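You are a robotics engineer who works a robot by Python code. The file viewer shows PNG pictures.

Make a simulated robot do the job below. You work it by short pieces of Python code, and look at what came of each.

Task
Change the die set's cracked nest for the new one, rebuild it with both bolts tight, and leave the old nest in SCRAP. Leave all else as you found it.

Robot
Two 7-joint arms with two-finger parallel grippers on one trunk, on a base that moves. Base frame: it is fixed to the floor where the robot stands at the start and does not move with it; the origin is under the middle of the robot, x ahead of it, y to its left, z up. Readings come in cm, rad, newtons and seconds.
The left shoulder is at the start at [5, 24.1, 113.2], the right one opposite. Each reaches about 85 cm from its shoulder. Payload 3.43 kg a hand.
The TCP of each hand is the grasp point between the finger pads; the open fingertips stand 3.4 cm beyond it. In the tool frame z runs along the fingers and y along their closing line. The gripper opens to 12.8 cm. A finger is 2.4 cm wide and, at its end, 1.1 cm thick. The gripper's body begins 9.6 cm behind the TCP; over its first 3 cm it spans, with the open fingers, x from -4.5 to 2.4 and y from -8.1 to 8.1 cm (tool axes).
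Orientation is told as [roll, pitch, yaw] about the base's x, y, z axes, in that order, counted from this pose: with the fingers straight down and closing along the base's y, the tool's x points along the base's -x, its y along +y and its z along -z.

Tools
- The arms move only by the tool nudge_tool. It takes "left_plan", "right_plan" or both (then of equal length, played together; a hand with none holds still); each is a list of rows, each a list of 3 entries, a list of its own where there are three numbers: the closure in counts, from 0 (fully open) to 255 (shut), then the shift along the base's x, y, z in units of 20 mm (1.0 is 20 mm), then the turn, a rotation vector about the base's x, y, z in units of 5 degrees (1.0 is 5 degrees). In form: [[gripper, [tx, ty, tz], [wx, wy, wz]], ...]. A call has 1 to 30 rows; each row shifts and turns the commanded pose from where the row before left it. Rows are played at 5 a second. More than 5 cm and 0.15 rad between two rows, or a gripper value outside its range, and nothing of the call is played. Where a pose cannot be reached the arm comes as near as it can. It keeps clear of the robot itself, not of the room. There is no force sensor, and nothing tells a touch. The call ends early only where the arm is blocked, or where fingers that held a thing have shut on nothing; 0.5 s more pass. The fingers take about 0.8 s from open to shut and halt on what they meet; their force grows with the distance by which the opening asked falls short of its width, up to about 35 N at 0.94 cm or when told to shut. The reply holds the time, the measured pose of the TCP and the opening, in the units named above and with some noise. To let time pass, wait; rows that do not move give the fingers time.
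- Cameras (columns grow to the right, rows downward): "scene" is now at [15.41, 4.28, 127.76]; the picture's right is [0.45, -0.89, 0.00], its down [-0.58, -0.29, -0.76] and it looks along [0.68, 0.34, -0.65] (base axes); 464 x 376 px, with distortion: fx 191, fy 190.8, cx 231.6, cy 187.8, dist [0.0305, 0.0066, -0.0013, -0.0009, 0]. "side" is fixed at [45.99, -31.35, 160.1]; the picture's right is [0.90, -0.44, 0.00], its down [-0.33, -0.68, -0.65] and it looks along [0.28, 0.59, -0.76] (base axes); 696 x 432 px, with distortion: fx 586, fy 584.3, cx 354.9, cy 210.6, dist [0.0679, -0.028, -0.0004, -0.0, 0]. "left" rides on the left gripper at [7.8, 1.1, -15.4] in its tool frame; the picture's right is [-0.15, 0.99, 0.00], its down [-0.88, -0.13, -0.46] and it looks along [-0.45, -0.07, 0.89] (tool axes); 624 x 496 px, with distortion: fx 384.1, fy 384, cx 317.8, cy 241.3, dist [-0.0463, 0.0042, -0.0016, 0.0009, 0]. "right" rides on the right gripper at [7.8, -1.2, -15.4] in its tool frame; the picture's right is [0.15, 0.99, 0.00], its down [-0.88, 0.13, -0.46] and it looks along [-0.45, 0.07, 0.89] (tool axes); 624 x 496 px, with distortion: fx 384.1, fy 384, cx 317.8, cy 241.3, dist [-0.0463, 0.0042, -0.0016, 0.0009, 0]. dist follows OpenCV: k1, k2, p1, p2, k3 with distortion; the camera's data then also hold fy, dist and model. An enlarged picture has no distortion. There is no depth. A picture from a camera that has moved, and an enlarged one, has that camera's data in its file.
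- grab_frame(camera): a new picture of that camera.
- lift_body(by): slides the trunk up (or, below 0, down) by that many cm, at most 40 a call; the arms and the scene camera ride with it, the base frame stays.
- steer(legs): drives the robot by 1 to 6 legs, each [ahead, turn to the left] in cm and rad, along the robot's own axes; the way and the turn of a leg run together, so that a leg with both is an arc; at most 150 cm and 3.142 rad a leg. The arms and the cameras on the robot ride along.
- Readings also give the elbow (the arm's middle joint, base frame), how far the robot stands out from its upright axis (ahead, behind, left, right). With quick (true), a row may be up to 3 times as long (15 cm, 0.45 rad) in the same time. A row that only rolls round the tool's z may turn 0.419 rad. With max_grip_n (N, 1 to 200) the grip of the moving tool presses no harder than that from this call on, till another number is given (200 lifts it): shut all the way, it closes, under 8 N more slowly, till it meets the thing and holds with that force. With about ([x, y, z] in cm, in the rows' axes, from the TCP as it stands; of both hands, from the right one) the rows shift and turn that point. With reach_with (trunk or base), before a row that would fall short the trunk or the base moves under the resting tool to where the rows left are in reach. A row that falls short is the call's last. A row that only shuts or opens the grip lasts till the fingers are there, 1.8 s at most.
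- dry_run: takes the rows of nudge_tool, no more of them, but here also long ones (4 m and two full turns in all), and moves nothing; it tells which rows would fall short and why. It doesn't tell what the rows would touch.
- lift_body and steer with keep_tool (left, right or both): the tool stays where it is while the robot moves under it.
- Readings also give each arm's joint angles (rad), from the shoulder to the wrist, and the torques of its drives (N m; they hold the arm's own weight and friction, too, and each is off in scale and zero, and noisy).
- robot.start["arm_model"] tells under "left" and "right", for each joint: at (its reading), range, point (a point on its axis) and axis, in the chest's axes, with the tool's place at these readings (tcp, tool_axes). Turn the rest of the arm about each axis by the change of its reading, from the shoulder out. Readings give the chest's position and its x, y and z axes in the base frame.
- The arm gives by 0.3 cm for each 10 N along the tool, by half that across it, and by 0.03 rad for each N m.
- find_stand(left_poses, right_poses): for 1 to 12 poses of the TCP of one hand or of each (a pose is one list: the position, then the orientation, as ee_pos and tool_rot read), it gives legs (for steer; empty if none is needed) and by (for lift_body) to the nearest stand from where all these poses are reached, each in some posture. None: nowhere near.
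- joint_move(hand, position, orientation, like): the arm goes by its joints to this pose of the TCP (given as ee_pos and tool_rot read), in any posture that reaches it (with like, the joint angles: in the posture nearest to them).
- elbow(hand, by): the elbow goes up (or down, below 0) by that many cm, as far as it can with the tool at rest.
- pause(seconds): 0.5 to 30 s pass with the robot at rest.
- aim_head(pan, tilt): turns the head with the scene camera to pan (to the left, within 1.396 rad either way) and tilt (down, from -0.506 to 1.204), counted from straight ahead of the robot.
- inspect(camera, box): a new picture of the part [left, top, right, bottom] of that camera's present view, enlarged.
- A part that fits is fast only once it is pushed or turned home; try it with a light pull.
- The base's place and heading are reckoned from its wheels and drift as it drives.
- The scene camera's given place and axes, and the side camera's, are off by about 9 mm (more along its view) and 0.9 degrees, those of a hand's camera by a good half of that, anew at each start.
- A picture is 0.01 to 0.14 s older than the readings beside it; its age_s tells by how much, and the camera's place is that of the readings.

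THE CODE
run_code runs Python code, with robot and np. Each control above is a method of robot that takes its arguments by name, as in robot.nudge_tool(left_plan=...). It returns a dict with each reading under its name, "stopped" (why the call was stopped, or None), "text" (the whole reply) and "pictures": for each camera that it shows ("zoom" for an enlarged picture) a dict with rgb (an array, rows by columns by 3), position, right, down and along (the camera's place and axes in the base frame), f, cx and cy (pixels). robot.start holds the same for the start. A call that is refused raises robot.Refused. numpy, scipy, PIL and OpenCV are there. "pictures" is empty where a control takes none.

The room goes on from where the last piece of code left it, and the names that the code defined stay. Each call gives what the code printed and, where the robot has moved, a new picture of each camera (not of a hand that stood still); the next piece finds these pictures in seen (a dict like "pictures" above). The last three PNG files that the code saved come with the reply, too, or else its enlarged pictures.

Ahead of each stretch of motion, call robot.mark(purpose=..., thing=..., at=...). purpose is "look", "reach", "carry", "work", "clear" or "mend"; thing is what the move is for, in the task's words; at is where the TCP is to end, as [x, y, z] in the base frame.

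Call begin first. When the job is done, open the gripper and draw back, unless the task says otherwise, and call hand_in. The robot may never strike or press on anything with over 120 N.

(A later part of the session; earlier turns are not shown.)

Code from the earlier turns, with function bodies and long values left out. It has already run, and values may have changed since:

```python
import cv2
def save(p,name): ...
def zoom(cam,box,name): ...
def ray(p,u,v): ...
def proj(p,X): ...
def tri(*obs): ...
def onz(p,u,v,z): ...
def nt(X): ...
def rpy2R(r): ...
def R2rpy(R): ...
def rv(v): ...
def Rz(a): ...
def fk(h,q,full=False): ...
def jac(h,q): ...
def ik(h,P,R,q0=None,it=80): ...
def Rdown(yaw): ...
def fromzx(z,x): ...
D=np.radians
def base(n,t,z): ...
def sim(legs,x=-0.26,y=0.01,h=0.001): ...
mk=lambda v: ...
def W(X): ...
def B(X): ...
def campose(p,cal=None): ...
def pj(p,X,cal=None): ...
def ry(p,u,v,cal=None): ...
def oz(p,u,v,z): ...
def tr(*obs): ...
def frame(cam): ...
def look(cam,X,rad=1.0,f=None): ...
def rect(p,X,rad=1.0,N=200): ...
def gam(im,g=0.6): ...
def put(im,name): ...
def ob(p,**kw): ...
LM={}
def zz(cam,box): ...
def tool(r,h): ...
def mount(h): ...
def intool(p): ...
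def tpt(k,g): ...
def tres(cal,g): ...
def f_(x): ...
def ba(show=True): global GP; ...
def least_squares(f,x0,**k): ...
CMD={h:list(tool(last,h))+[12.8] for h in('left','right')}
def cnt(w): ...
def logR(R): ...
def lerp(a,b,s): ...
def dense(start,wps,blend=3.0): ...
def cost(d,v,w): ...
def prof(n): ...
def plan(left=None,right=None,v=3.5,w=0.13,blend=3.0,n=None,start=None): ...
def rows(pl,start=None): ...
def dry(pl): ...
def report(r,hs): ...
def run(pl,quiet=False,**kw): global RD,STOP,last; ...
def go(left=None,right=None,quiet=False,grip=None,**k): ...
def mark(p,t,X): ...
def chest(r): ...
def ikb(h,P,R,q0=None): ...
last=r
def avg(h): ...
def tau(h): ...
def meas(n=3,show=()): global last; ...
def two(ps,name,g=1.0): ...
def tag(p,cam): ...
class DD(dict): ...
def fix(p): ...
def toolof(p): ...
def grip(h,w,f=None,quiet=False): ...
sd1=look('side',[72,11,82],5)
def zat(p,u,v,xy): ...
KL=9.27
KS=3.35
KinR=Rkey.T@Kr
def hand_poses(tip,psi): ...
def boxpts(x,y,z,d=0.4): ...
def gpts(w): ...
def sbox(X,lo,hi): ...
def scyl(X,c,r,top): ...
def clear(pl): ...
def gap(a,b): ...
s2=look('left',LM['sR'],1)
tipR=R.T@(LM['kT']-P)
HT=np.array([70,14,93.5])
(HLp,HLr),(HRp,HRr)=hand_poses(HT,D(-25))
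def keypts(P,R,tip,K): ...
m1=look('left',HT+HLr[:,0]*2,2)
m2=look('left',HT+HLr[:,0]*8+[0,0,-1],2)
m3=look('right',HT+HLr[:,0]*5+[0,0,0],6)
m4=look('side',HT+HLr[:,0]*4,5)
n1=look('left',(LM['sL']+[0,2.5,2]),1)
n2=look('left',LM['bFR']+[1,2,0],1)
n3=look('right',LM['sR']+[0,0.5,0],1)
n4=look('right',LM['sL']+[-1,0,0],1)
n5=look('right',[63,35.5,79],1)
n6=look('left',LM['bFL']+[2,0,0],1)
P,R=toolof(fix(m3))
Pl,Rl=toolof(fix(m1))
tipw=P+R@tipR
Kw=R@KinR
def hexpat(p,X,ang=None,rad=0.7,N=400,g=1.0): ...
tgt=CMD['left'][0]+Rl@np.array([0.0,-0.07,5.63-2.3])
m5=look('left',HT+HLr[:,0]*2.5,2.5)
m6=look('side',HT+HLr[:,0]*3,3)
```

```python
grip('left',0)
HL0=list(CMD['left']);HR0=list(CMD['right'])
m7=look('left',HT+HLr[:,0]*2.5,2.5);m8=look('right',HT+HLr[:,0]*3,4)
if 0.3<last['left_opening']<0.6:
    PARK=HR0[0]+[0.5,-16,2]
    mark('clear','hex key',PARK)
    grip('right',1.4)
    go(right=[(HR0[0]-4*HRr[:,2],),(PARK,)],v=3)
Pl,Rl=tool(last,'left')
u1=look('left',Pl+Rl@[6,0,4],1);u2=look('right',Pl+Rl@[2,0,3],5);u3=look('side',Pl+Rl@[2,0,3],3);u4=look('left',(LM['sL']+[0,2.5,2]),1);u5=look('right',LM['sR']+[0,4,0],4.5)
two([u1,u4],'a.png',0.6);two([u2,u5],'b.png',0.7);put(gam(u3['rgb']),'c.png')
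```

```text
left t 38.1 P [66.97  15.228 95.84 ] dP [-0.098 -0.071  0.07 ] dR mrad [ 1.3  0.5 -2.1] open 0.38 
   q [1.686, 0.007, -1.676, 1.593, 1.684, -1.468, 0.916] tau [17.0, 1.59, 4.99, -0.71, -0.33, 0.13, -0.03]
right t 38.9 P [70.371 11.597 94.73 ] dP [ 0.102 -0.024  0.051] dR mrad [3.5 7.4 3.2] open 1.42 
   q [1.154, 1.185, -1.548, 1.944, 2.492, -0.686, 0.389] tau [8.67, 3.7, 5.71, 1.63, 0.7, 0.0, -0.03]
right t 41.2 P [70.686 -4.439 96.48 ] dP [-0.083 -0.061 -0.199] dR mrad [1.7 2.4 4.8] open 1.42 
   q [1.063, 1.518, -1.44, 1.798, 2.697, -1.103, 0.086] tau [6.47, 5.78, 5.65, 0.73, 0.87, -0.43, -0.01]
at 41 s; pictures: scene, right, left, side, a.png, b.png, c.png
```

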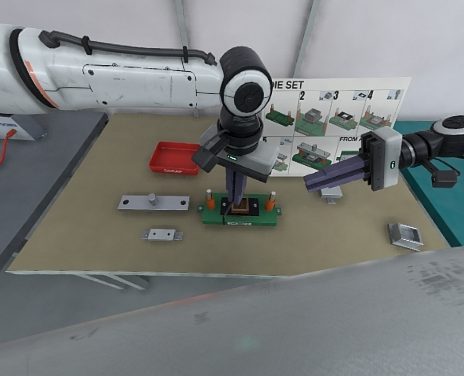

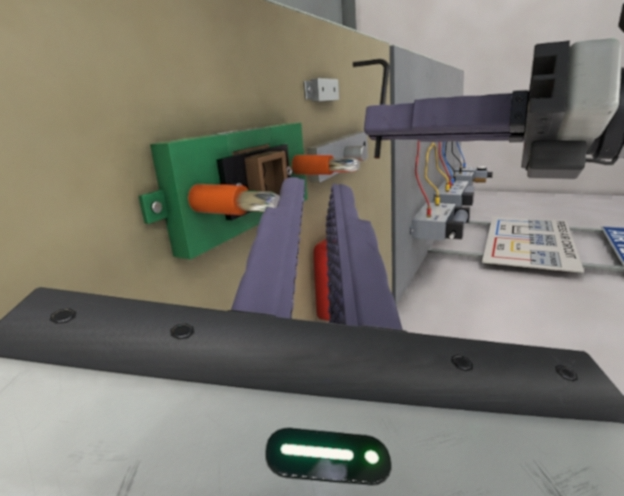

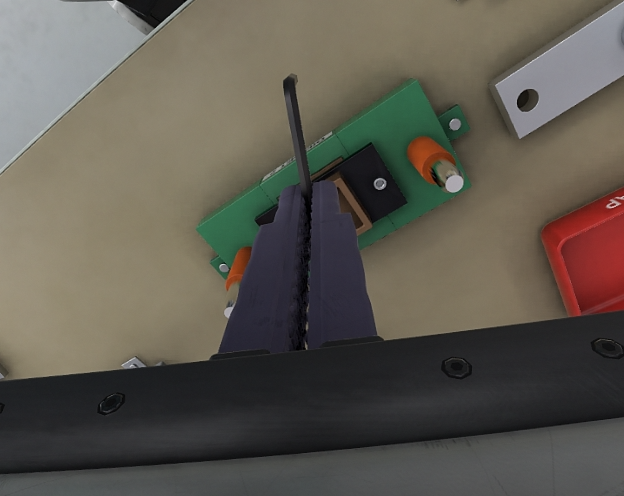

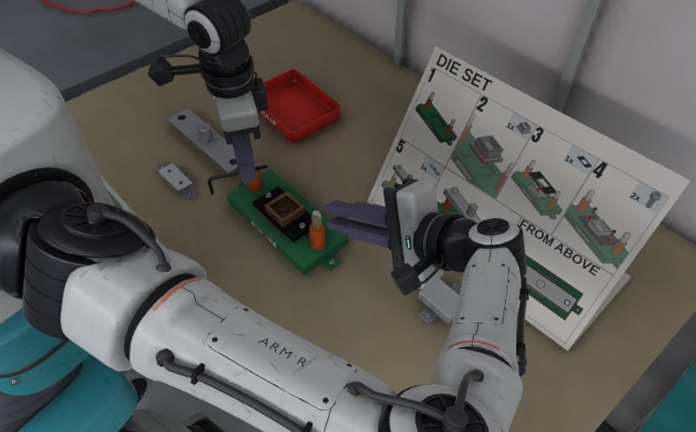

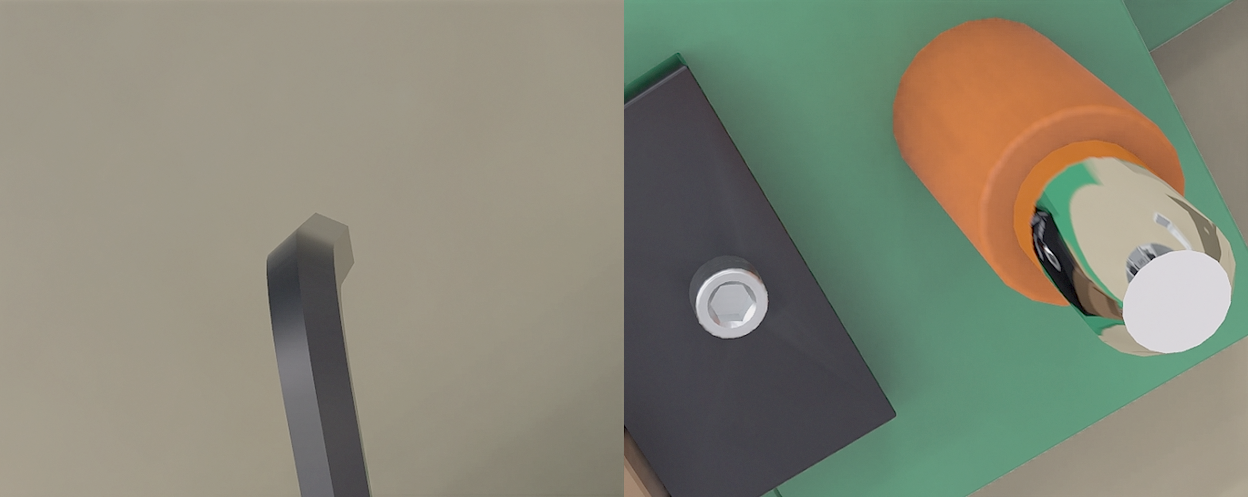

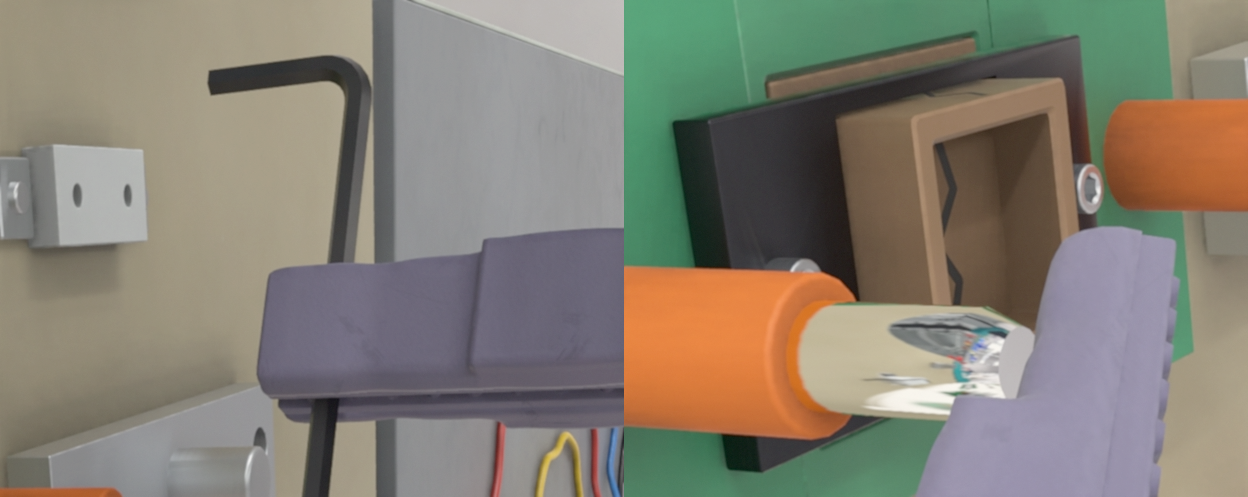

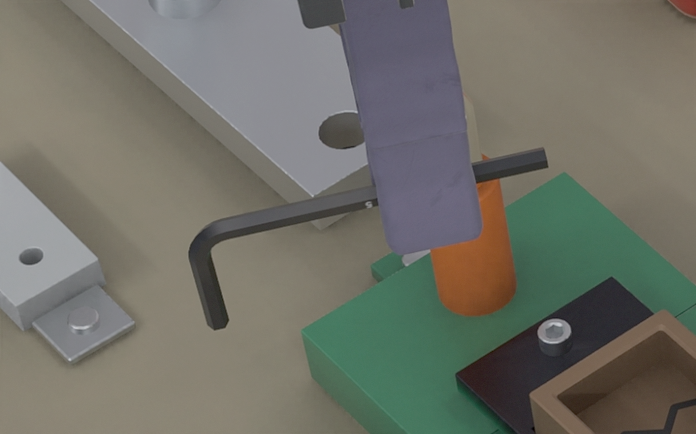

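```python
ob(u4,sL=(731.5-624,303),pL=(1177-624,301),cFL=(686-624,64),cBL=(896-624,415))
ob(u2,hR=(77,195),hL=(127.5,195),cHFL=(143,149),cHBL=(147,240),cHFR=(53,145))
ob(u5,cFR=(709-624,119),cFL=(1079-624,36),sL=(1090.5-624,189),cBR=(762-624,471))
ba(['sL','sR'])
Pl,Rl=toolof(fix(u1))
def keytip(p,verts,z):
    q=intool(p);V=np.array([oz(q,u,v,z) for u,v in verts]);H=0.2887*np.array([[np.cos(a),np.sin(a),0] for a in D([0,60,120])])[:len(V)]
    return (V-H).mean(0),V-H
kt,dd=keytip(u1,[(317.5,212),(348,224.5),(354,260)],5.7);print(kt,dd)
uv=pj(intool(u1),kt)[0];X,er=tr((fix(u1),*uv),(fix(u2),210,83));KTIP=Rl.T@(X-Pl);print(KTIP,er)
def onplane(p,u,v,P0,nrm):
    o,d=ry(p,u,v);return o+d*((P0-o)@nrm)/(d@nrm)
print([Rl.T@(onplane(fix(u2),u,v,Pl,Rl[:,1])-Pl) for u,v in((357,115),(343,255),(318,490),(300,71),(220,81.5))])
print([Rl.T@(onplane(u3,u,v,Pl,Rl[:,1])-Pl) for u,v in((546,157.5),(240,227),(218,322))])
print('true-cmd',Pl-CMD['left'][0],logR(Rl@CMD['left'][1].T)*1000)
```

```text
cost 53.7 n 283 outliers [('right', 0, 'bFL', array([-1.1,  3.1]))] GP [1.174 0.078 3.389]
left [0.338 0.332 0.604] [ 1.379 -0.944  3.629  1.156] sd [0.023 0.034 0.065]
right [ 0.23   0.478 -0.943] [-7.555 -5.527  0.707 -0.576] sd [0.018 0.035 0.074]
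scene [-0.153  0.724 -0.352] [ -2.474   8.47  -19.006   0.551] sd [0.145 0.248 0.237]
side [ 0.419 -0.284  0.601] [-6.036  6.67  -5.154 -0.085] sd [0.271 0.311 0.42 ]
sL [72.069 18.268 81.554] [0.034 0.03  0.052]
sR [72.092  8.85  81.552] [0.034 0.032 0.053]
[ 5.945 -0.052  5.7  ] [[ 5.936 -0.045  5.7  ]
 [ 5.946 -0.057  5.7  ]
 [ 5.953 -0.055  5.7  ]]
[ 5.923 -0.043  5.741] [0.023, 0.023]
[array([ 4.833, -0.   ,  2.359]), array([ 1.858, -0.   ,  2.298]), array([-3.069,  0.   ,  2.23 ]), array([ 5.939, -0.   ,  3.727]), array([5.927, 0.   , 5.525])]
[array([-3.249,  0.   ,  2.226]), array([4.793, 0.   , 2.38 ]), array([5.936, 0.   , 5.679])]
true-cmd [-0.004 -0.081  0.048] [ 2.123 -0.211  0.53 ]
at 41 s; pictures: none, as the robot has not moved
```

```python
KTIP=np.array([5.94,-0.052,5.74]);KinL=rv([0,-0.016,0])
def keypose(tip,psi,off=np.zeros(3)):
    R=Rdown(psi)@KinL.T;return np.array(tip)-R@KTIP-off,R
offL=Pl-CMD['left'][0]
SL=LM['sL'].copy();SR=LM['sR'].copy()
pl=plan(left=[keypose(SL+[0,0,3.5],D(-60),offL),keypose(SL+[0,0,0.35],D(-60),offL)],v=2.2);clear(pl)
mark('carry','hex key to the left bolt',keypose(SL-[0,0,.3],D(-60))[0]);run(pl)
v1=look('left',SL,1);v2=look('right',SL,1);v3=look('side',SL,1)
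def crop(p,X,r=70,k=3,g=0.7):
    u,v=pj(p,X)[0];u0,v0=int(round(u))-r,int(round(v))-r
    M=np.array([[1/k,0,u0],[0,1/k,v0]]);im=cv2.warpAffine(gam(p['rgb'],g),M,(2*r*k,2*r*k),flags=cv2.INTER_CUBIC|cv2.WARP_INVERSE_MAP);p['crop']=(u0,v0,k);return im
def unc(p,u,v): u0,v0,k=p['crop'];return u0+u/k,v0+v/k
put(np.hstack([crop(v1,SL),crop(v2,SL),crop(v3,SL)]),'a.png');put(gam(v1['rgb']),'b.png')
```

```text
left {'nest': 1.73}
left t 43.5 P [75.133 13.134 87.49 ] dP [-0.001 -0.017 -0.01 ] dR mrad [-2.4  2.1 -2.2] open 0.38 
   q [1.499, -0.195, -1.761, 1.075, 1.597, -1.398, 0.007] tau [18.11, -1.25, 4.18, -0.76, -0.25, 0.05, -0.12]
at 43 s; pictures: scene, left, side, a.png, b.png
```

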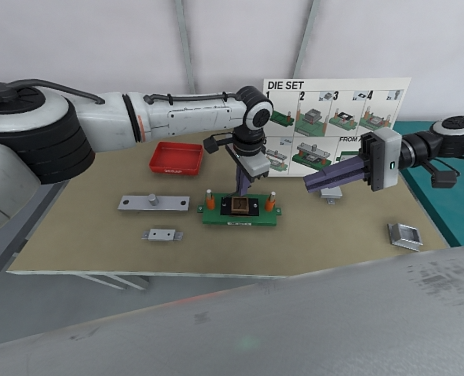

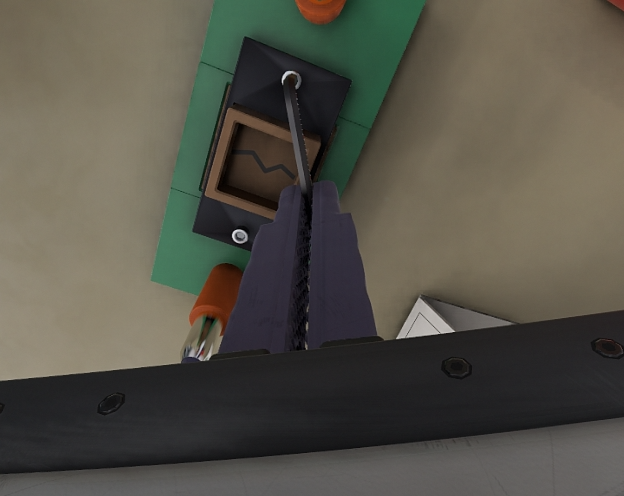

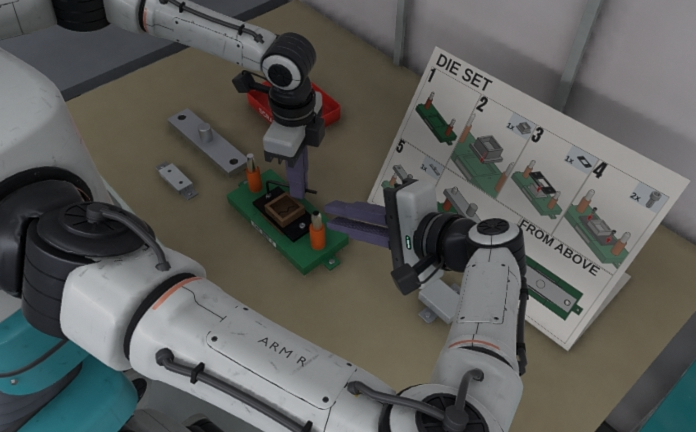

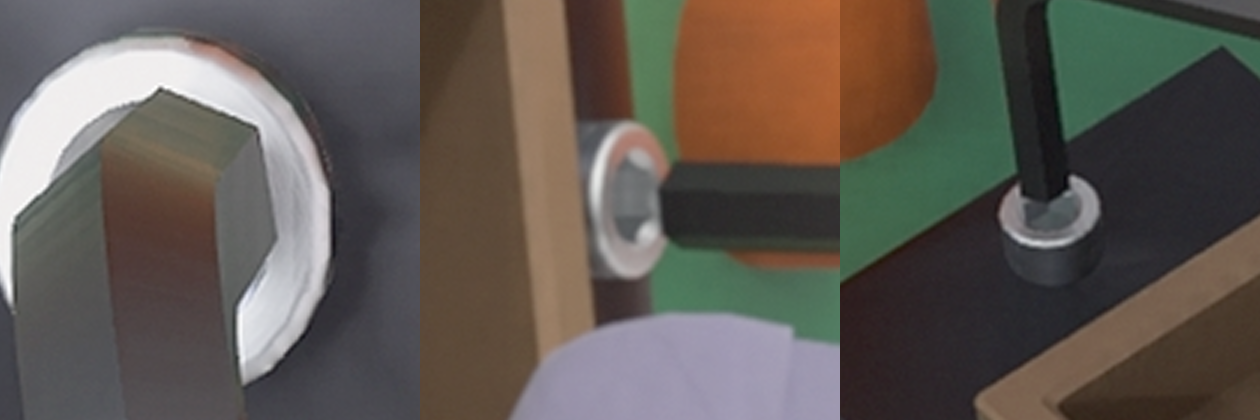

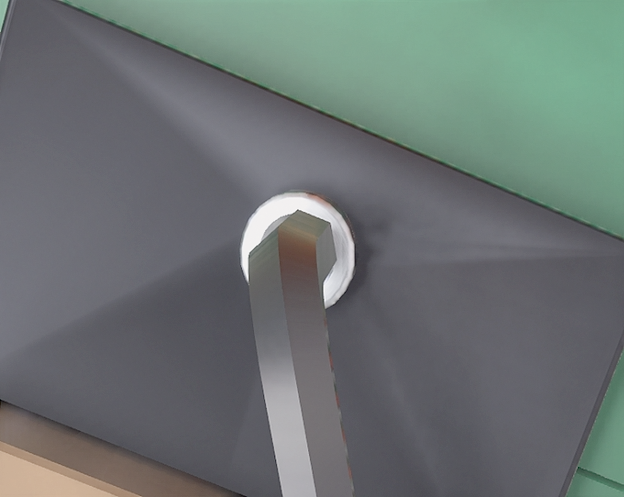

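```python
from scipy.ndimage import gaussian_filter,map_coordinates
def circ(p,X,r,sign=1,search=0.25,chan=None,cap=None):
    """centre of a disc of radius r on the level plane through X; sign=1: bright inside"""
    X=np.array(X,float);rad=r+search+0.1;N=int(rad*2/0.008);im=rect(p,X,rad,N).astype(float);im=im.mean(2) if chan is None else im@np.array(chan)
    im=gaussian_filter(im,1.0);s=N/2/rad;c=(N-1)/2;a=np.linspace(0,2*np.pi,72,endpoint=False);best=np.zeros(2)
    for step,n in((search/12,12),(search/72,7)):
        g=np.arange(-n,n+1)*step;DN,DT=np.meshgrid(g+best[0],g+best[1],indexing='ij')
        sm=lambda rr:map_coordinates(im,[c-(DN[...,None]+rr*np.cos(a))*s,c-(DT[...,None]+rr*np.sin(a))*s],order=1,mode='nearest')
        w=max(0.014,step);d=sign*(sm(r-w)-sm(r+w));sc=(np.sign(d)*np.sqrt(np.abs(d))).mean(-1);i=np.unravel_index(sc.argmax(),sc.shape);best=np.array([DN[i],DT[i]])
    return X+[best[0],best[1],0],round(float(sc.max()),1)
def drawc(p,im,X,r,col=(255,0,0),n=24,ph=0,line=False):
    u0,v0,k=p['crop'];a=np.linspace(0,2*np.pi,n,endpoint=False)+ph;uv=(pj(p,np.array(X)+r*np.stack([np.cos(a),np.sin(a),0*a],1))-[u0,v0])*k
    if line: cv2.polylines(im,[np.round(uv*8).astype(np.int32)],True,col,1,cv2.LINE_AA,3)
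    else:
        for u,v in uv: cv2.circle(im,(int(round(u)),int(round(v))),1,col,-1)
    return im
def keyview(S,name='a.png'):
    v1=look('left',S,1);P,R=toolof(v1);C,sc=circ(v1,S,0.49);T=P+R@KTIP;psi=np.arctan2(-R[1,0],-R[0,0])
    im=crop(v1,C,r=80,k=3);drawc(v1,im,C,0.49);drawc(v1,im,T,0.2887,(0,255,0),6,psi,True);ims=[im]
    for cam in('right','side','scene'):
        v=look(cam,S,1)
        if v is not None and len(ims)<3: ims.append(crop(v,S+[0,0,.3],r=80,k=3))
    put(np.hstack(ims),name);print('bolt - tip',C-T,'score',sc,'psi',round(np.degrees(psi),1));return C-T
err=keyview(SL)
print(keytip(v1,[unc(v1,160,88),unc(v1,258,127),unc(v1,277,236)],5.74))
```

```text
bolt - tip [-0.048 -0.122 -0.291] score 7.6 psi -60.1
(array([ 5.935, -0.063,  5.74 ]), array([[ 5.931, -0.066,  5.74 ],
       [ 5.935, -0.063,  5.74 ],
       [ 5.938, -0.06 ,  5.74 ]]))
at 43 s; pictures: a.png
```

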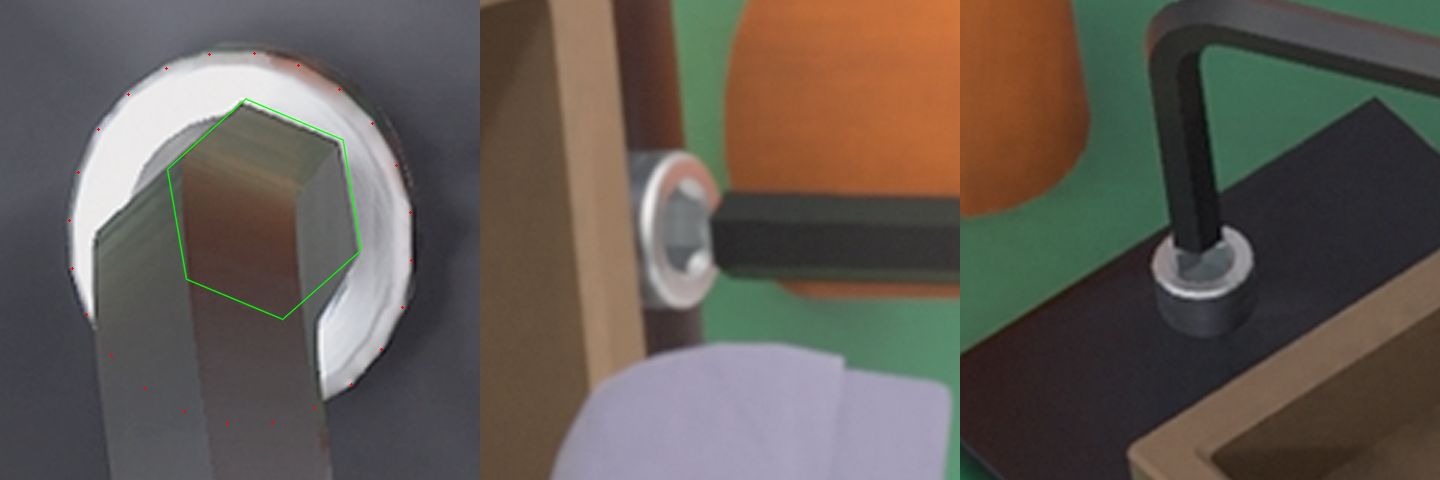

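```python
KTIP=np.array([5.935,-0.061,5.74])
def wrench(h,t0,t1=None,at=None):
    q=last[h+'_joint angles'];c_,Rc=chest(last);J=jac(h,q);J[:3]/=100
    dt=(tau(h) if t1 is None else t1)-t0;wt=1/np.array([.7,.7,.25,.35,.08,.08,.05])
    w=np.linalg.lstsq(J.T*wt[:,None],dt*wt,rcond=None)[0];F=Rc@w[:3];M=Rc@w[3:]
    if at is not None: M=M+np.cross((avg(h)[0]-at)/100,F)
    return np.round(F,1),np.round(M,2)   # what the hand exerts
def step(h,d,n=1,quiet=True): return go(**{h:[(CMD[h][0]+np.array(d,float),)]},n=n,quiet=quiet)
T0=tau('left').copy()
step('left',[-0.04,-0.11,-0.2],quiet=False);T0=(T0+tau('left'))/2
err=keyview(SL)
```

```text
left t 43.9 P [74.919 13.083 87.24 ] dP [-0.174  0.042 -0.06 ] dR mrad [-2.4  2.1 -2.2] open 0.38 
   q [1.497, -0.199, -1.763, 1.077, 1.595, -1.396, 0.01] tau [17.87, -1.38, 4.33, -0.73, -0.28, 0.03, -0.11]
bolt - tip [ 0.05   0.004 -0.081] score 7.0 psi -60.2
at 44 s; pictures: scene, side, a.png
```

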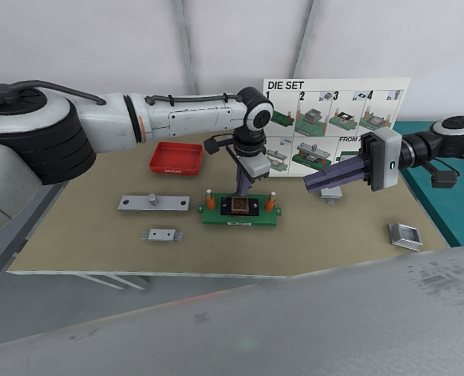

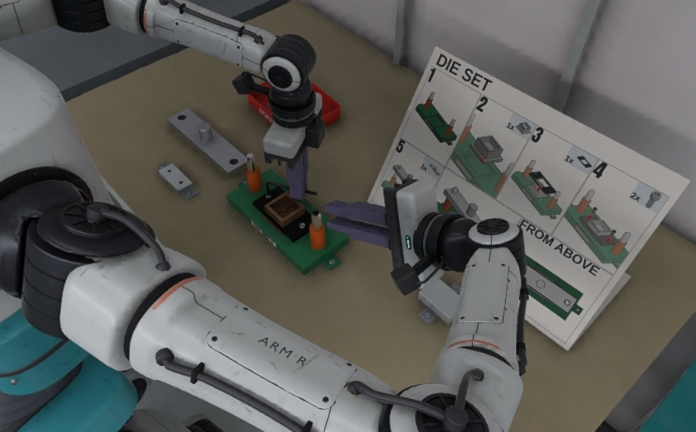

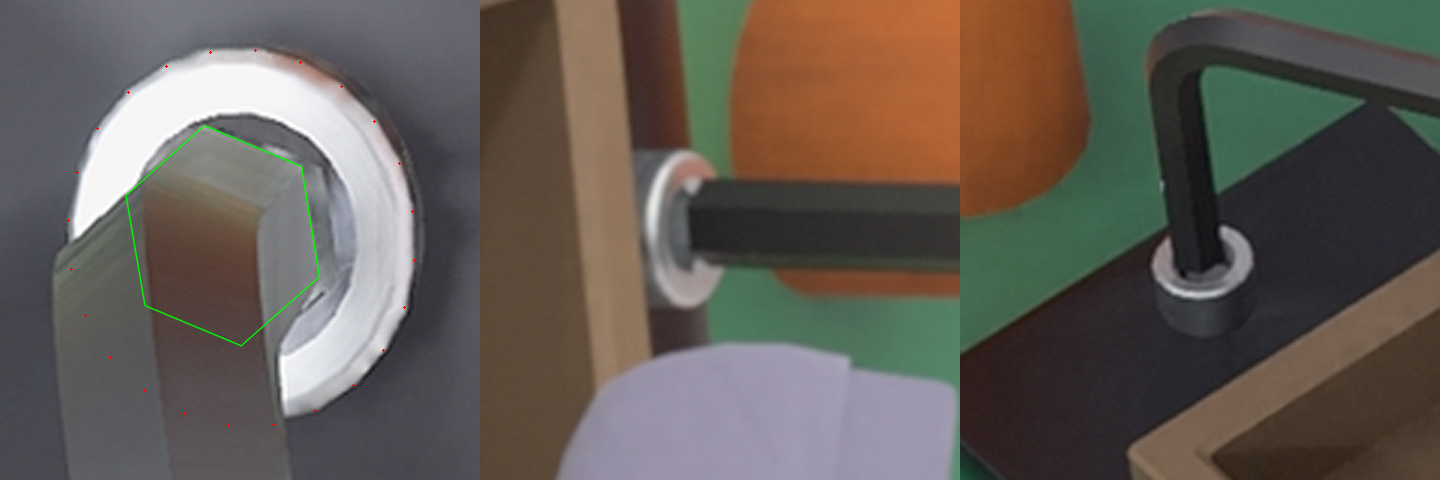

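```python
step('left',[0.045,0.0,-0.08],quiet=False);print(wrench('left',T0))
err=keyview(SL)
if np.linalg.norm(err[:2])<0.035:
    step('left',[err[0],err[1],-0.25],n=2,quiet=False);print(wrench('left',T0))
    err=keyview(SL,'b.png')
```

```text
left t 44.4 P [75.204 13.092 87.1  ] dP [ 0.065  0.05  -0.12 ] dR mrad [ 0.5  7.2 -1.2] open 0.38 
   q [1.494, -0.201, -1.763, 1.068, 1.595, -1.396, 0.005] tau [17.94, -1.22, 3.9, -0.04, -0.39, 0.14, -0.03]
(array([-5.1,  2.9, -0.3]), array([-0.69, -1.38,  0.08]))
bolt - tip [-0.04   0.016  0.08 ] score 7.4 psi -60.1
at 44 s; pictures: scene, side, a.png
```

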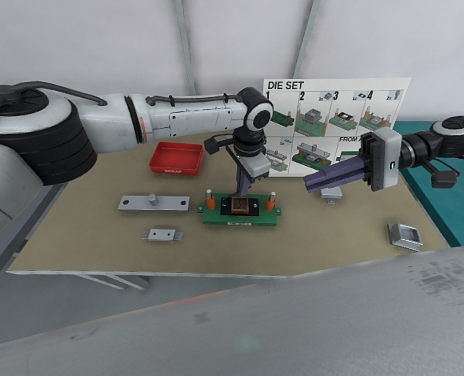

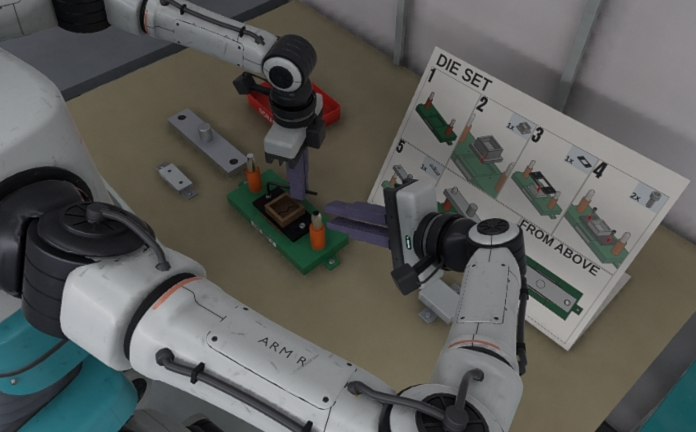

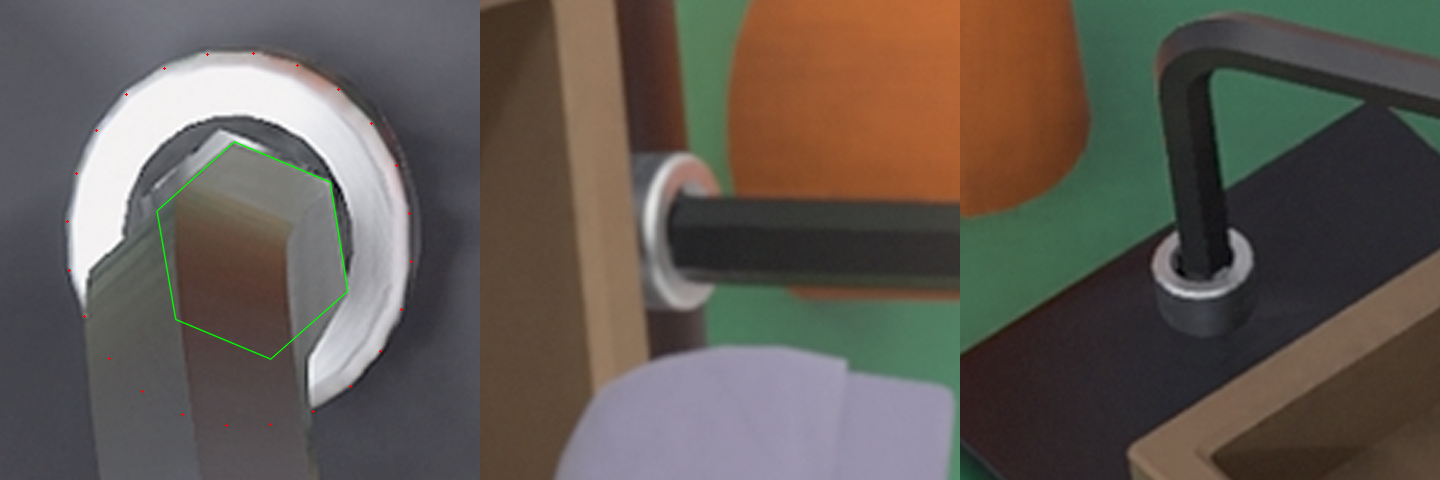

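```python
mark('work','left bolt',CMD['left'][0]-[0,0,.3])
step('left',[-0.02,0.008,-0.25],n=2,quiet=False);print(wrench('left',T0))
err=keyview(SL)
```

```text
left t 45.0 P [75.219 13.003 86.95 ] dP [ 0.101 -0.046 -0.02 ] dR mrad [-0.1  2.2 -2.2] open 0.38 
   q [1.492, -0.202, -1.765, 1.066, 1.593, -1.396, 0.005] tau [17.56, -1.7, 3.88, -0.26, -0.36, 0.13, -0.18]
(array([-1.9,  0.4, -1.2]), array([-0.12, -0.57, -0.07]))
bolt - tip [-0.023  0.009  0.178] score 7.5 psi -60.1
at 45 s; pictures: scene, side, a.png
```

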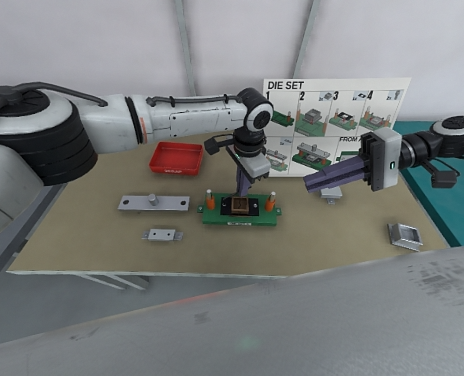

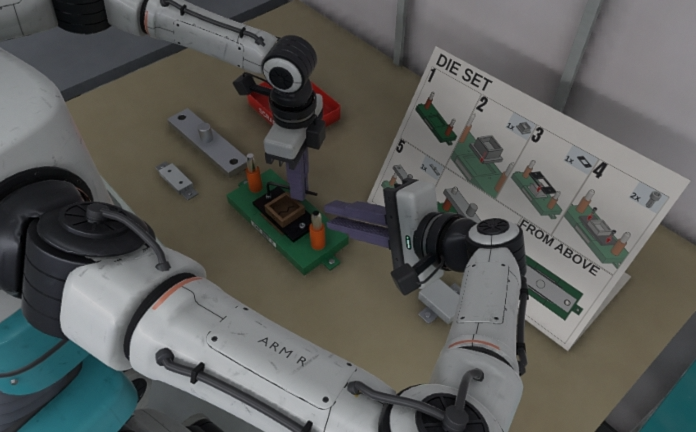

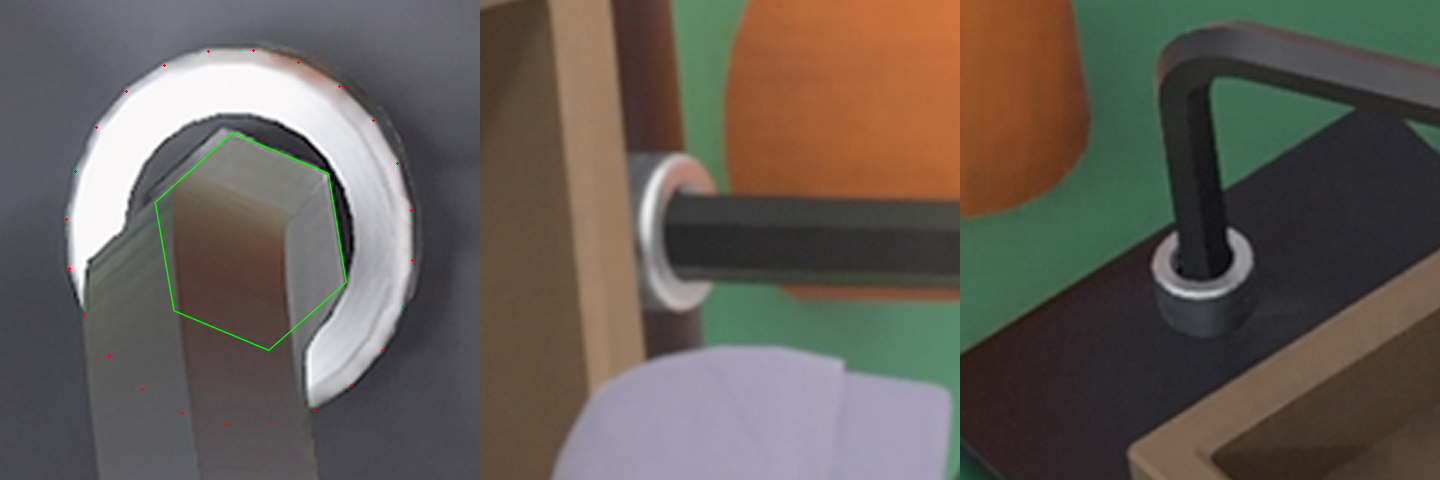

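```python
def keymesh():
    rb=0.75;path=[(np.array([s,0,0]),np.array([0,0,-1.])) for s in np.linspace(0,KL-rb,9)]
    path+=[(np.array([KL-rb+rb*np.sin(a),0,rb-rb*np.cos(a)]),np.array([np.sin(a),0,-np.cos(a)])) for a in np.linspace(0,np.pi/2,7)[1:]]
    path+=[(np.array([KL,0,s]),np.array([1.,0,0])) for s in np.linspace(rb,KS,4)[1:]]
    return np.array([[c+0.2887*(np.cos(b)*o+np.sin(b)*np.array([0,1.,0])) for b in np.arange(6)*np.pi/3] for c,o in path])-[KL,0,KS]
KL=9.22;KS=3.35;KM=keymesh()
def keyover(p,T,K,k=1):
    im=gam(p['rgb'],0.6).copy();m=np.zeros(im.shape[:2],np.uint8);uv=pj(p,KM.reshape(-1,3)@K.T+T).reshape(len(KM),6,2)
    for a,b in zip(uv,uv[1:]): cv2.fillConvexPoly(m,cv2.convexHull(np.round(np.vstack([a,b])).astype(np.int32)),255)
    cs,_=cv2.findContours(m,cv2.RETR_EXTERNAL,cv2.CHAIN_APPROX_NONE)
    for c in cs:
        for u,v in c[::4,0]: im[v,u]=(255,0,0)
    return im
w0=look('right',SL+[1,-1.5,2.2],2);w0s=look('side',SL+[1,-1.5,2.2],2)
step('left',[-0.01,0.004,-0.25],n=2,quiet=False);print(wrench('left',T0))
err=keyview(SL)
w1=look('right',SL+[1,-1.5,2.2],2)
for p in (w0,w1): p['Pn'],p['Rn']=fix(u5)['Pn'],fix(u5)['Rn']
put(np.hstack([keyover(w0,SL-[0,0,.18],Rdown(D(-60))),keyover(w1,SL-[0,0,.35],Rdown(D(-60)))]),'b.png')
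```

```text
left t 45.7 P [75.102 12.997 86.86 ] dP [-0.006 -0.056  0.14 ] dR mrad [ 1.8  6.8 -2.2] open 0.38 
   q [1.487, -0.208, -1.766, 1.058, 1.592, -1.395, 0.002] tau [18.18, -0.67, 4.46, -0.8, -0.5, 0.46, -0.23]
(array([-0.9,  2.1,  0.1]), array([-0.75, -0.6 , -0.11]))
bolt - tip [-0.012 -0.002  0.308] score 7.9 psi -60.1
at 46 s; pictures: scene, side, a.png, b.png
```

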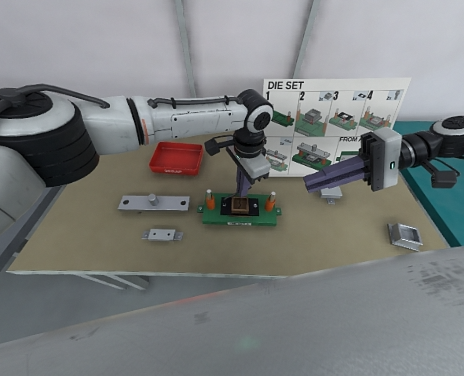

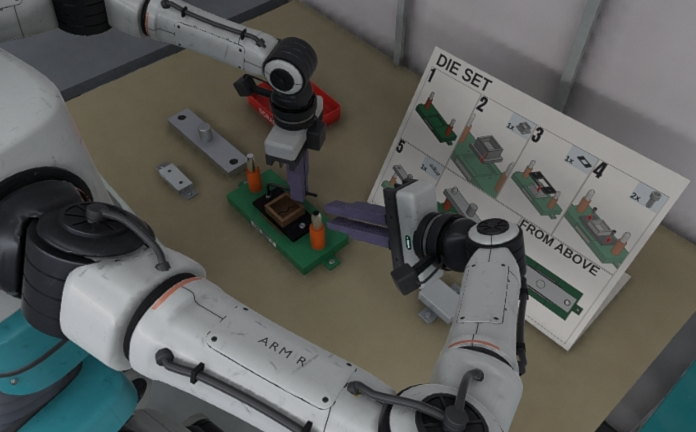

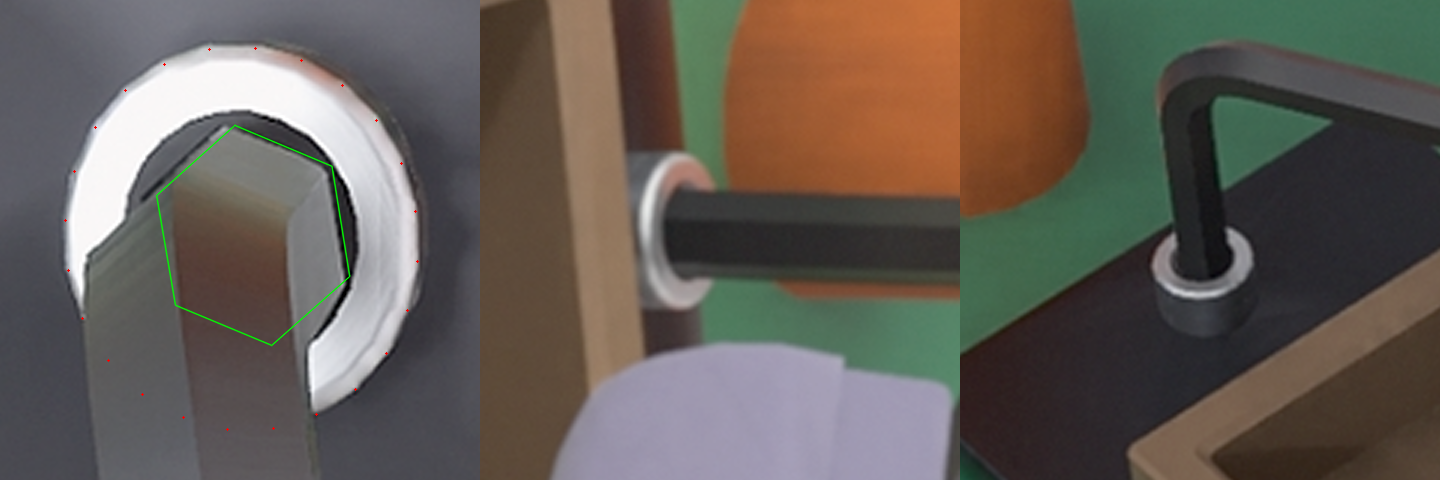

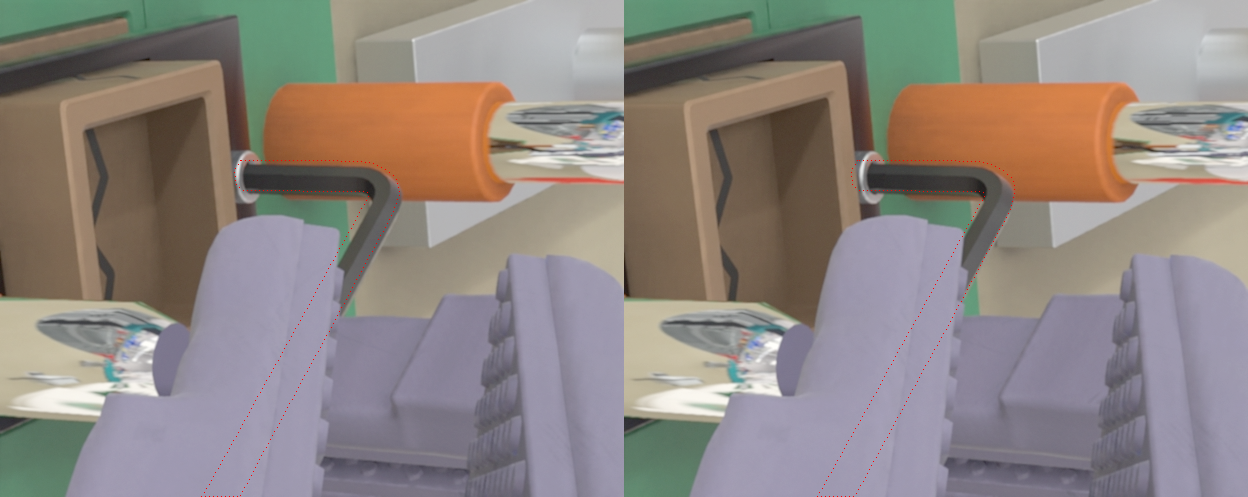

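```python
def turnkey(deg,dz=0.0,rate=4.0,d=(0,0,0),quiet=False):
    P,R,w=CMD['left'];c=P+R@KTIP;n=max(1,int(np.ceil(abs(deg)/rate)));ps=[]
    for s in np.arange(1,n+1)/n:
        Q=Rz(D(deg)*s);ps.append([c+Q@(P-c)+np.array([0,0,dz])*s+np.array(d)*s,Q@R,w])
    return run({'left':ps},quiet)
def kstate(S,name='a.png'):
    F,M=wrench('left',T0,at=S);P,R=avg('left');print('F',F,'Ftool',np.round(R.T@F,1),'M at bolt',M);return keyview(S,name)
mark('work','left bolt',keypose(SL-[0,0,.35],D(0))[0])
turnkey(8,dz=-0.08,rate=2.5);kstate(SL)
```

```text
left t 47.0 P [75.717 13.585 86.71 ] dP [-0.084  0.055  0.07 ] dR mrad [-1.3  6.6 -0.8] open 0.38 
   q [1.48, -0.204, -1.759, 1.028, 1.59, -1.4, 0.112] tau [18.22, -1.66, 3.38, -0.06, -0.61, 0.52, 0.02]
F [-4.9  1.9 -2.5] Ftool [ 4.5 -2.7  2.6] M at bolt [-0.61 -1.9  -0.04]
bolt - tip [0.028 0.035 0.44 ] score 7.3 psi -52.0
at 47 s; pictures: scene, left, side, a.png
```

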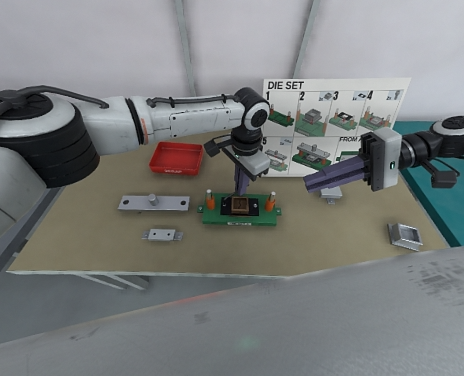

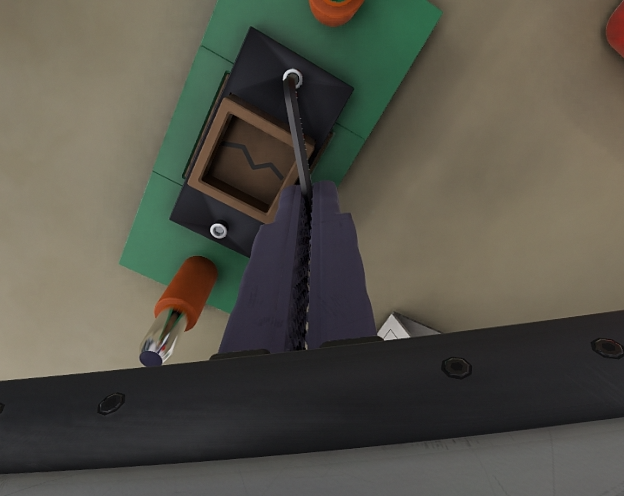

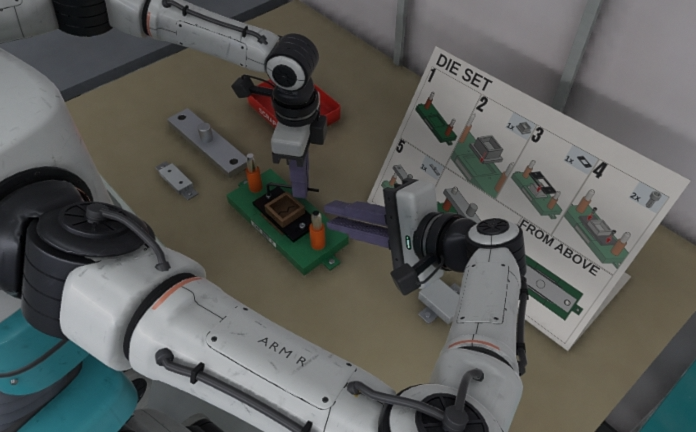

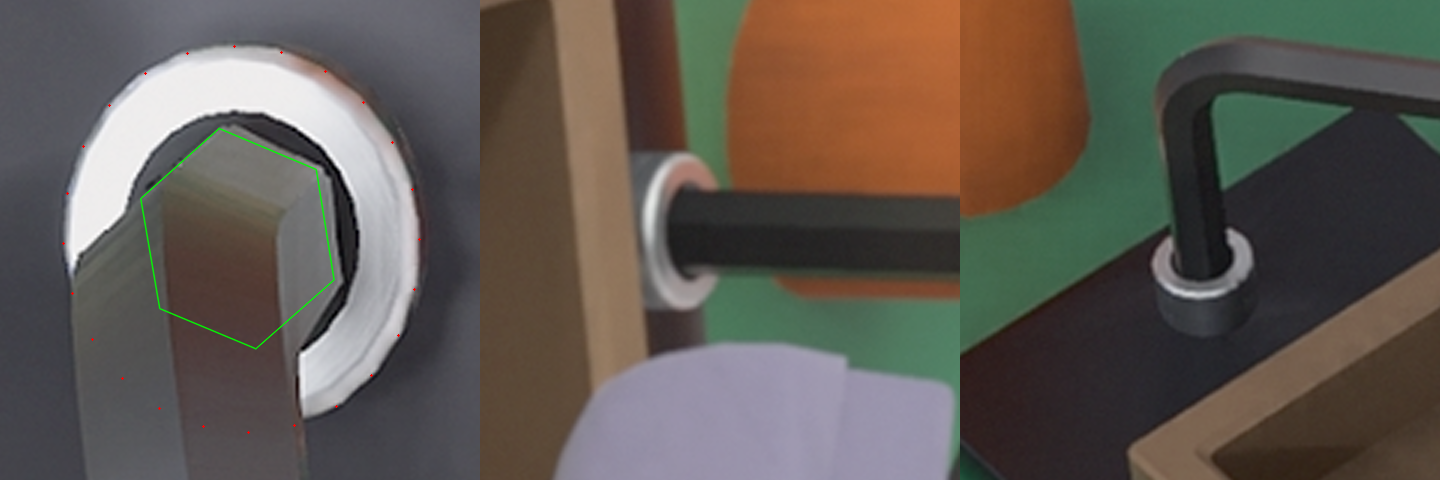

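```python
def wrench(h,t0,t1=None,at=None):
    q=last[h+'_joint angles'];c_,Rc=chest(last);P,Rt,pts,axs=fk(h,q,True)
    A=P if at is None else Rc.T@(at-c_)
    J=np.vstack([Rc@np.cross(axs,(A-pts)/100).T,Rc@axs.T]);dt=(tau(h) if t1 is None else t1)-t0;wt=1/np.array([.8,.8,.35,.45,.1,.1,.06])
    Pm=np.zeros((2,6));Pm[0,3]=Pm[1,4]=1/0.1
    w=np.linalg.lstsq(np.vstack([J.T*wt[:,None],Pm]),np.r_[dt*wt,0,0],rcond=None)[0];return np.round(w[:3],1),np.round(w[3:],2)
turnkey(8,rate=2.5);kstate(SL)
```

```text
left t 48.1 P [76.362 14.133 86.72 ] dP [-0.058  0.034  0.08 ] dR mrad [-3.6  6.3 -2.4] open 0.38 
   q [1.475, -0.199, -1.751, 1.009, 1.587, -1.401, 0.223] tau [18.32, -1.34, 4.17, 0.03, -0.28, 0.56, 0.02]
F [ 0.7 -1.3 -1.6] Ftool [-1.4 -0.4  1.6] M at bolt [ 0.01 -0.03  0.09]
bolt - tip [0.005 0.044 0.46 ] score 7.2 psi -44.2
at 48 s; pictures: scene, left, side, a.png
```

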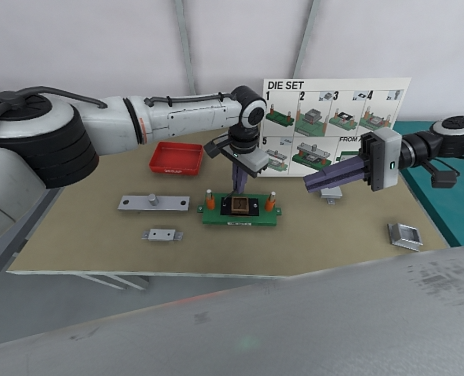

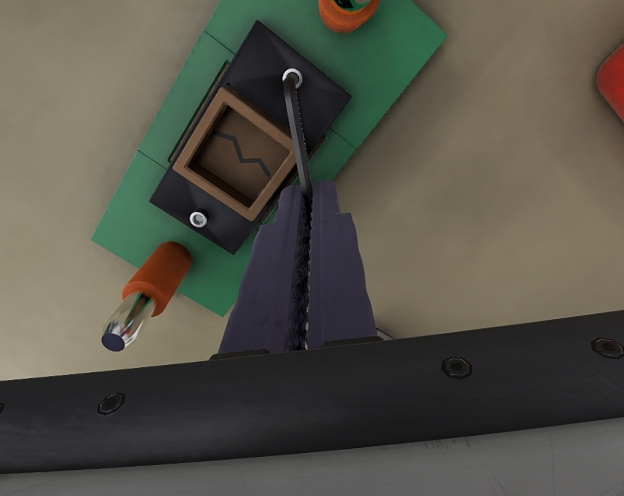

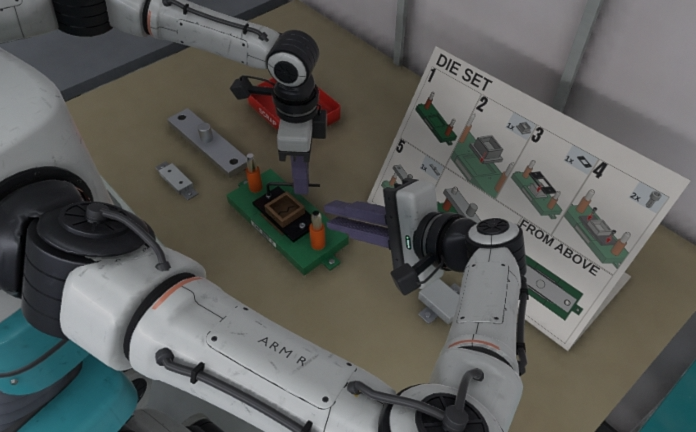

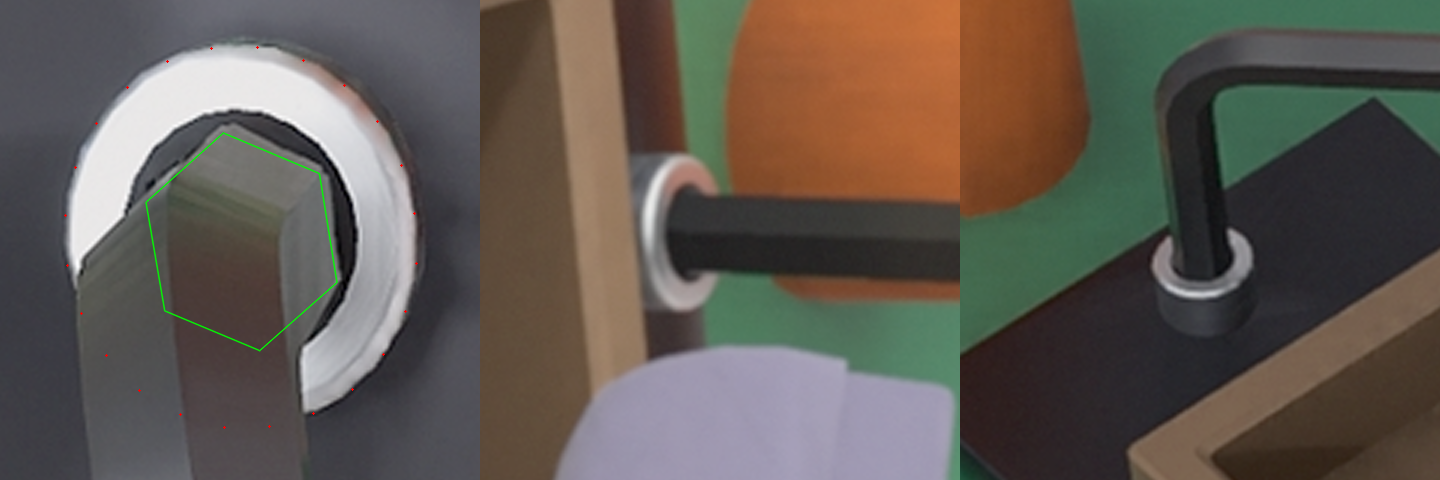

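```python
turnkey(44,dz=0.06,rate=5);kstate(SL)
print(ikb('left',*keypose(SR-[0,0,.35],0),last['left_joint angles']))
offL=keypose(SL-[0,0,.40],0)[0]-CMD['left'][0];print(offL)
pl=plan(left=[(CMD['left'][0]+[0,0,2.2],),keypose(SR+[0,0,1.9],0,offL),keypose(SR+[0,0,0.3],0,offL)],v=1.5,blend=0.6);clear(pl);dry(pl)
```

```text
left t 50.4 P [78.145 18.129 86.69 ] dP [ 0.077 -0.174 -0.01 ] dR mrad [ 0.   3.  -5.5] open 0.38 
   q [1.497, -0.106, -1.772, 1.03, 1.623, -1.379, 0.913] tau [21.3, -0.94, 5.0, -1.46, -0.45, 0.57, 0.1]
F [ 2.5 -0.8  3. ] Ftool [-2.4 -0.8 -3. ] M at bolt [-0.01  0.    0.17]
bolt - tip [-0.032  0.12   0.448] score 7.1 psi -0.3
(array([ 1.358, -0.401, -1.541,  0.664,  1.372, -1.5  ,  0.871]), np.float64(1.7912621957534522))
[0.026 0.026 0.098]
left {'base': 3.65, 'nest': 2.75}
dry 12 left hand would fall short: row 8, 9, 10 (row 8: the arm would meet the robot's body; short by 0.7 cm and 0.0 rad; no clear posture reaches the last pose from here; it does with the base 10.0 cm ahead and 0.0 to the left; it does with the tool turned by [-0.244, -0.07, 0.0] rad about the base axes; with reach_with the robot looks for a place from which the rows are in reach)
at 50 s; pictures: scene, left, side, a.png
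```

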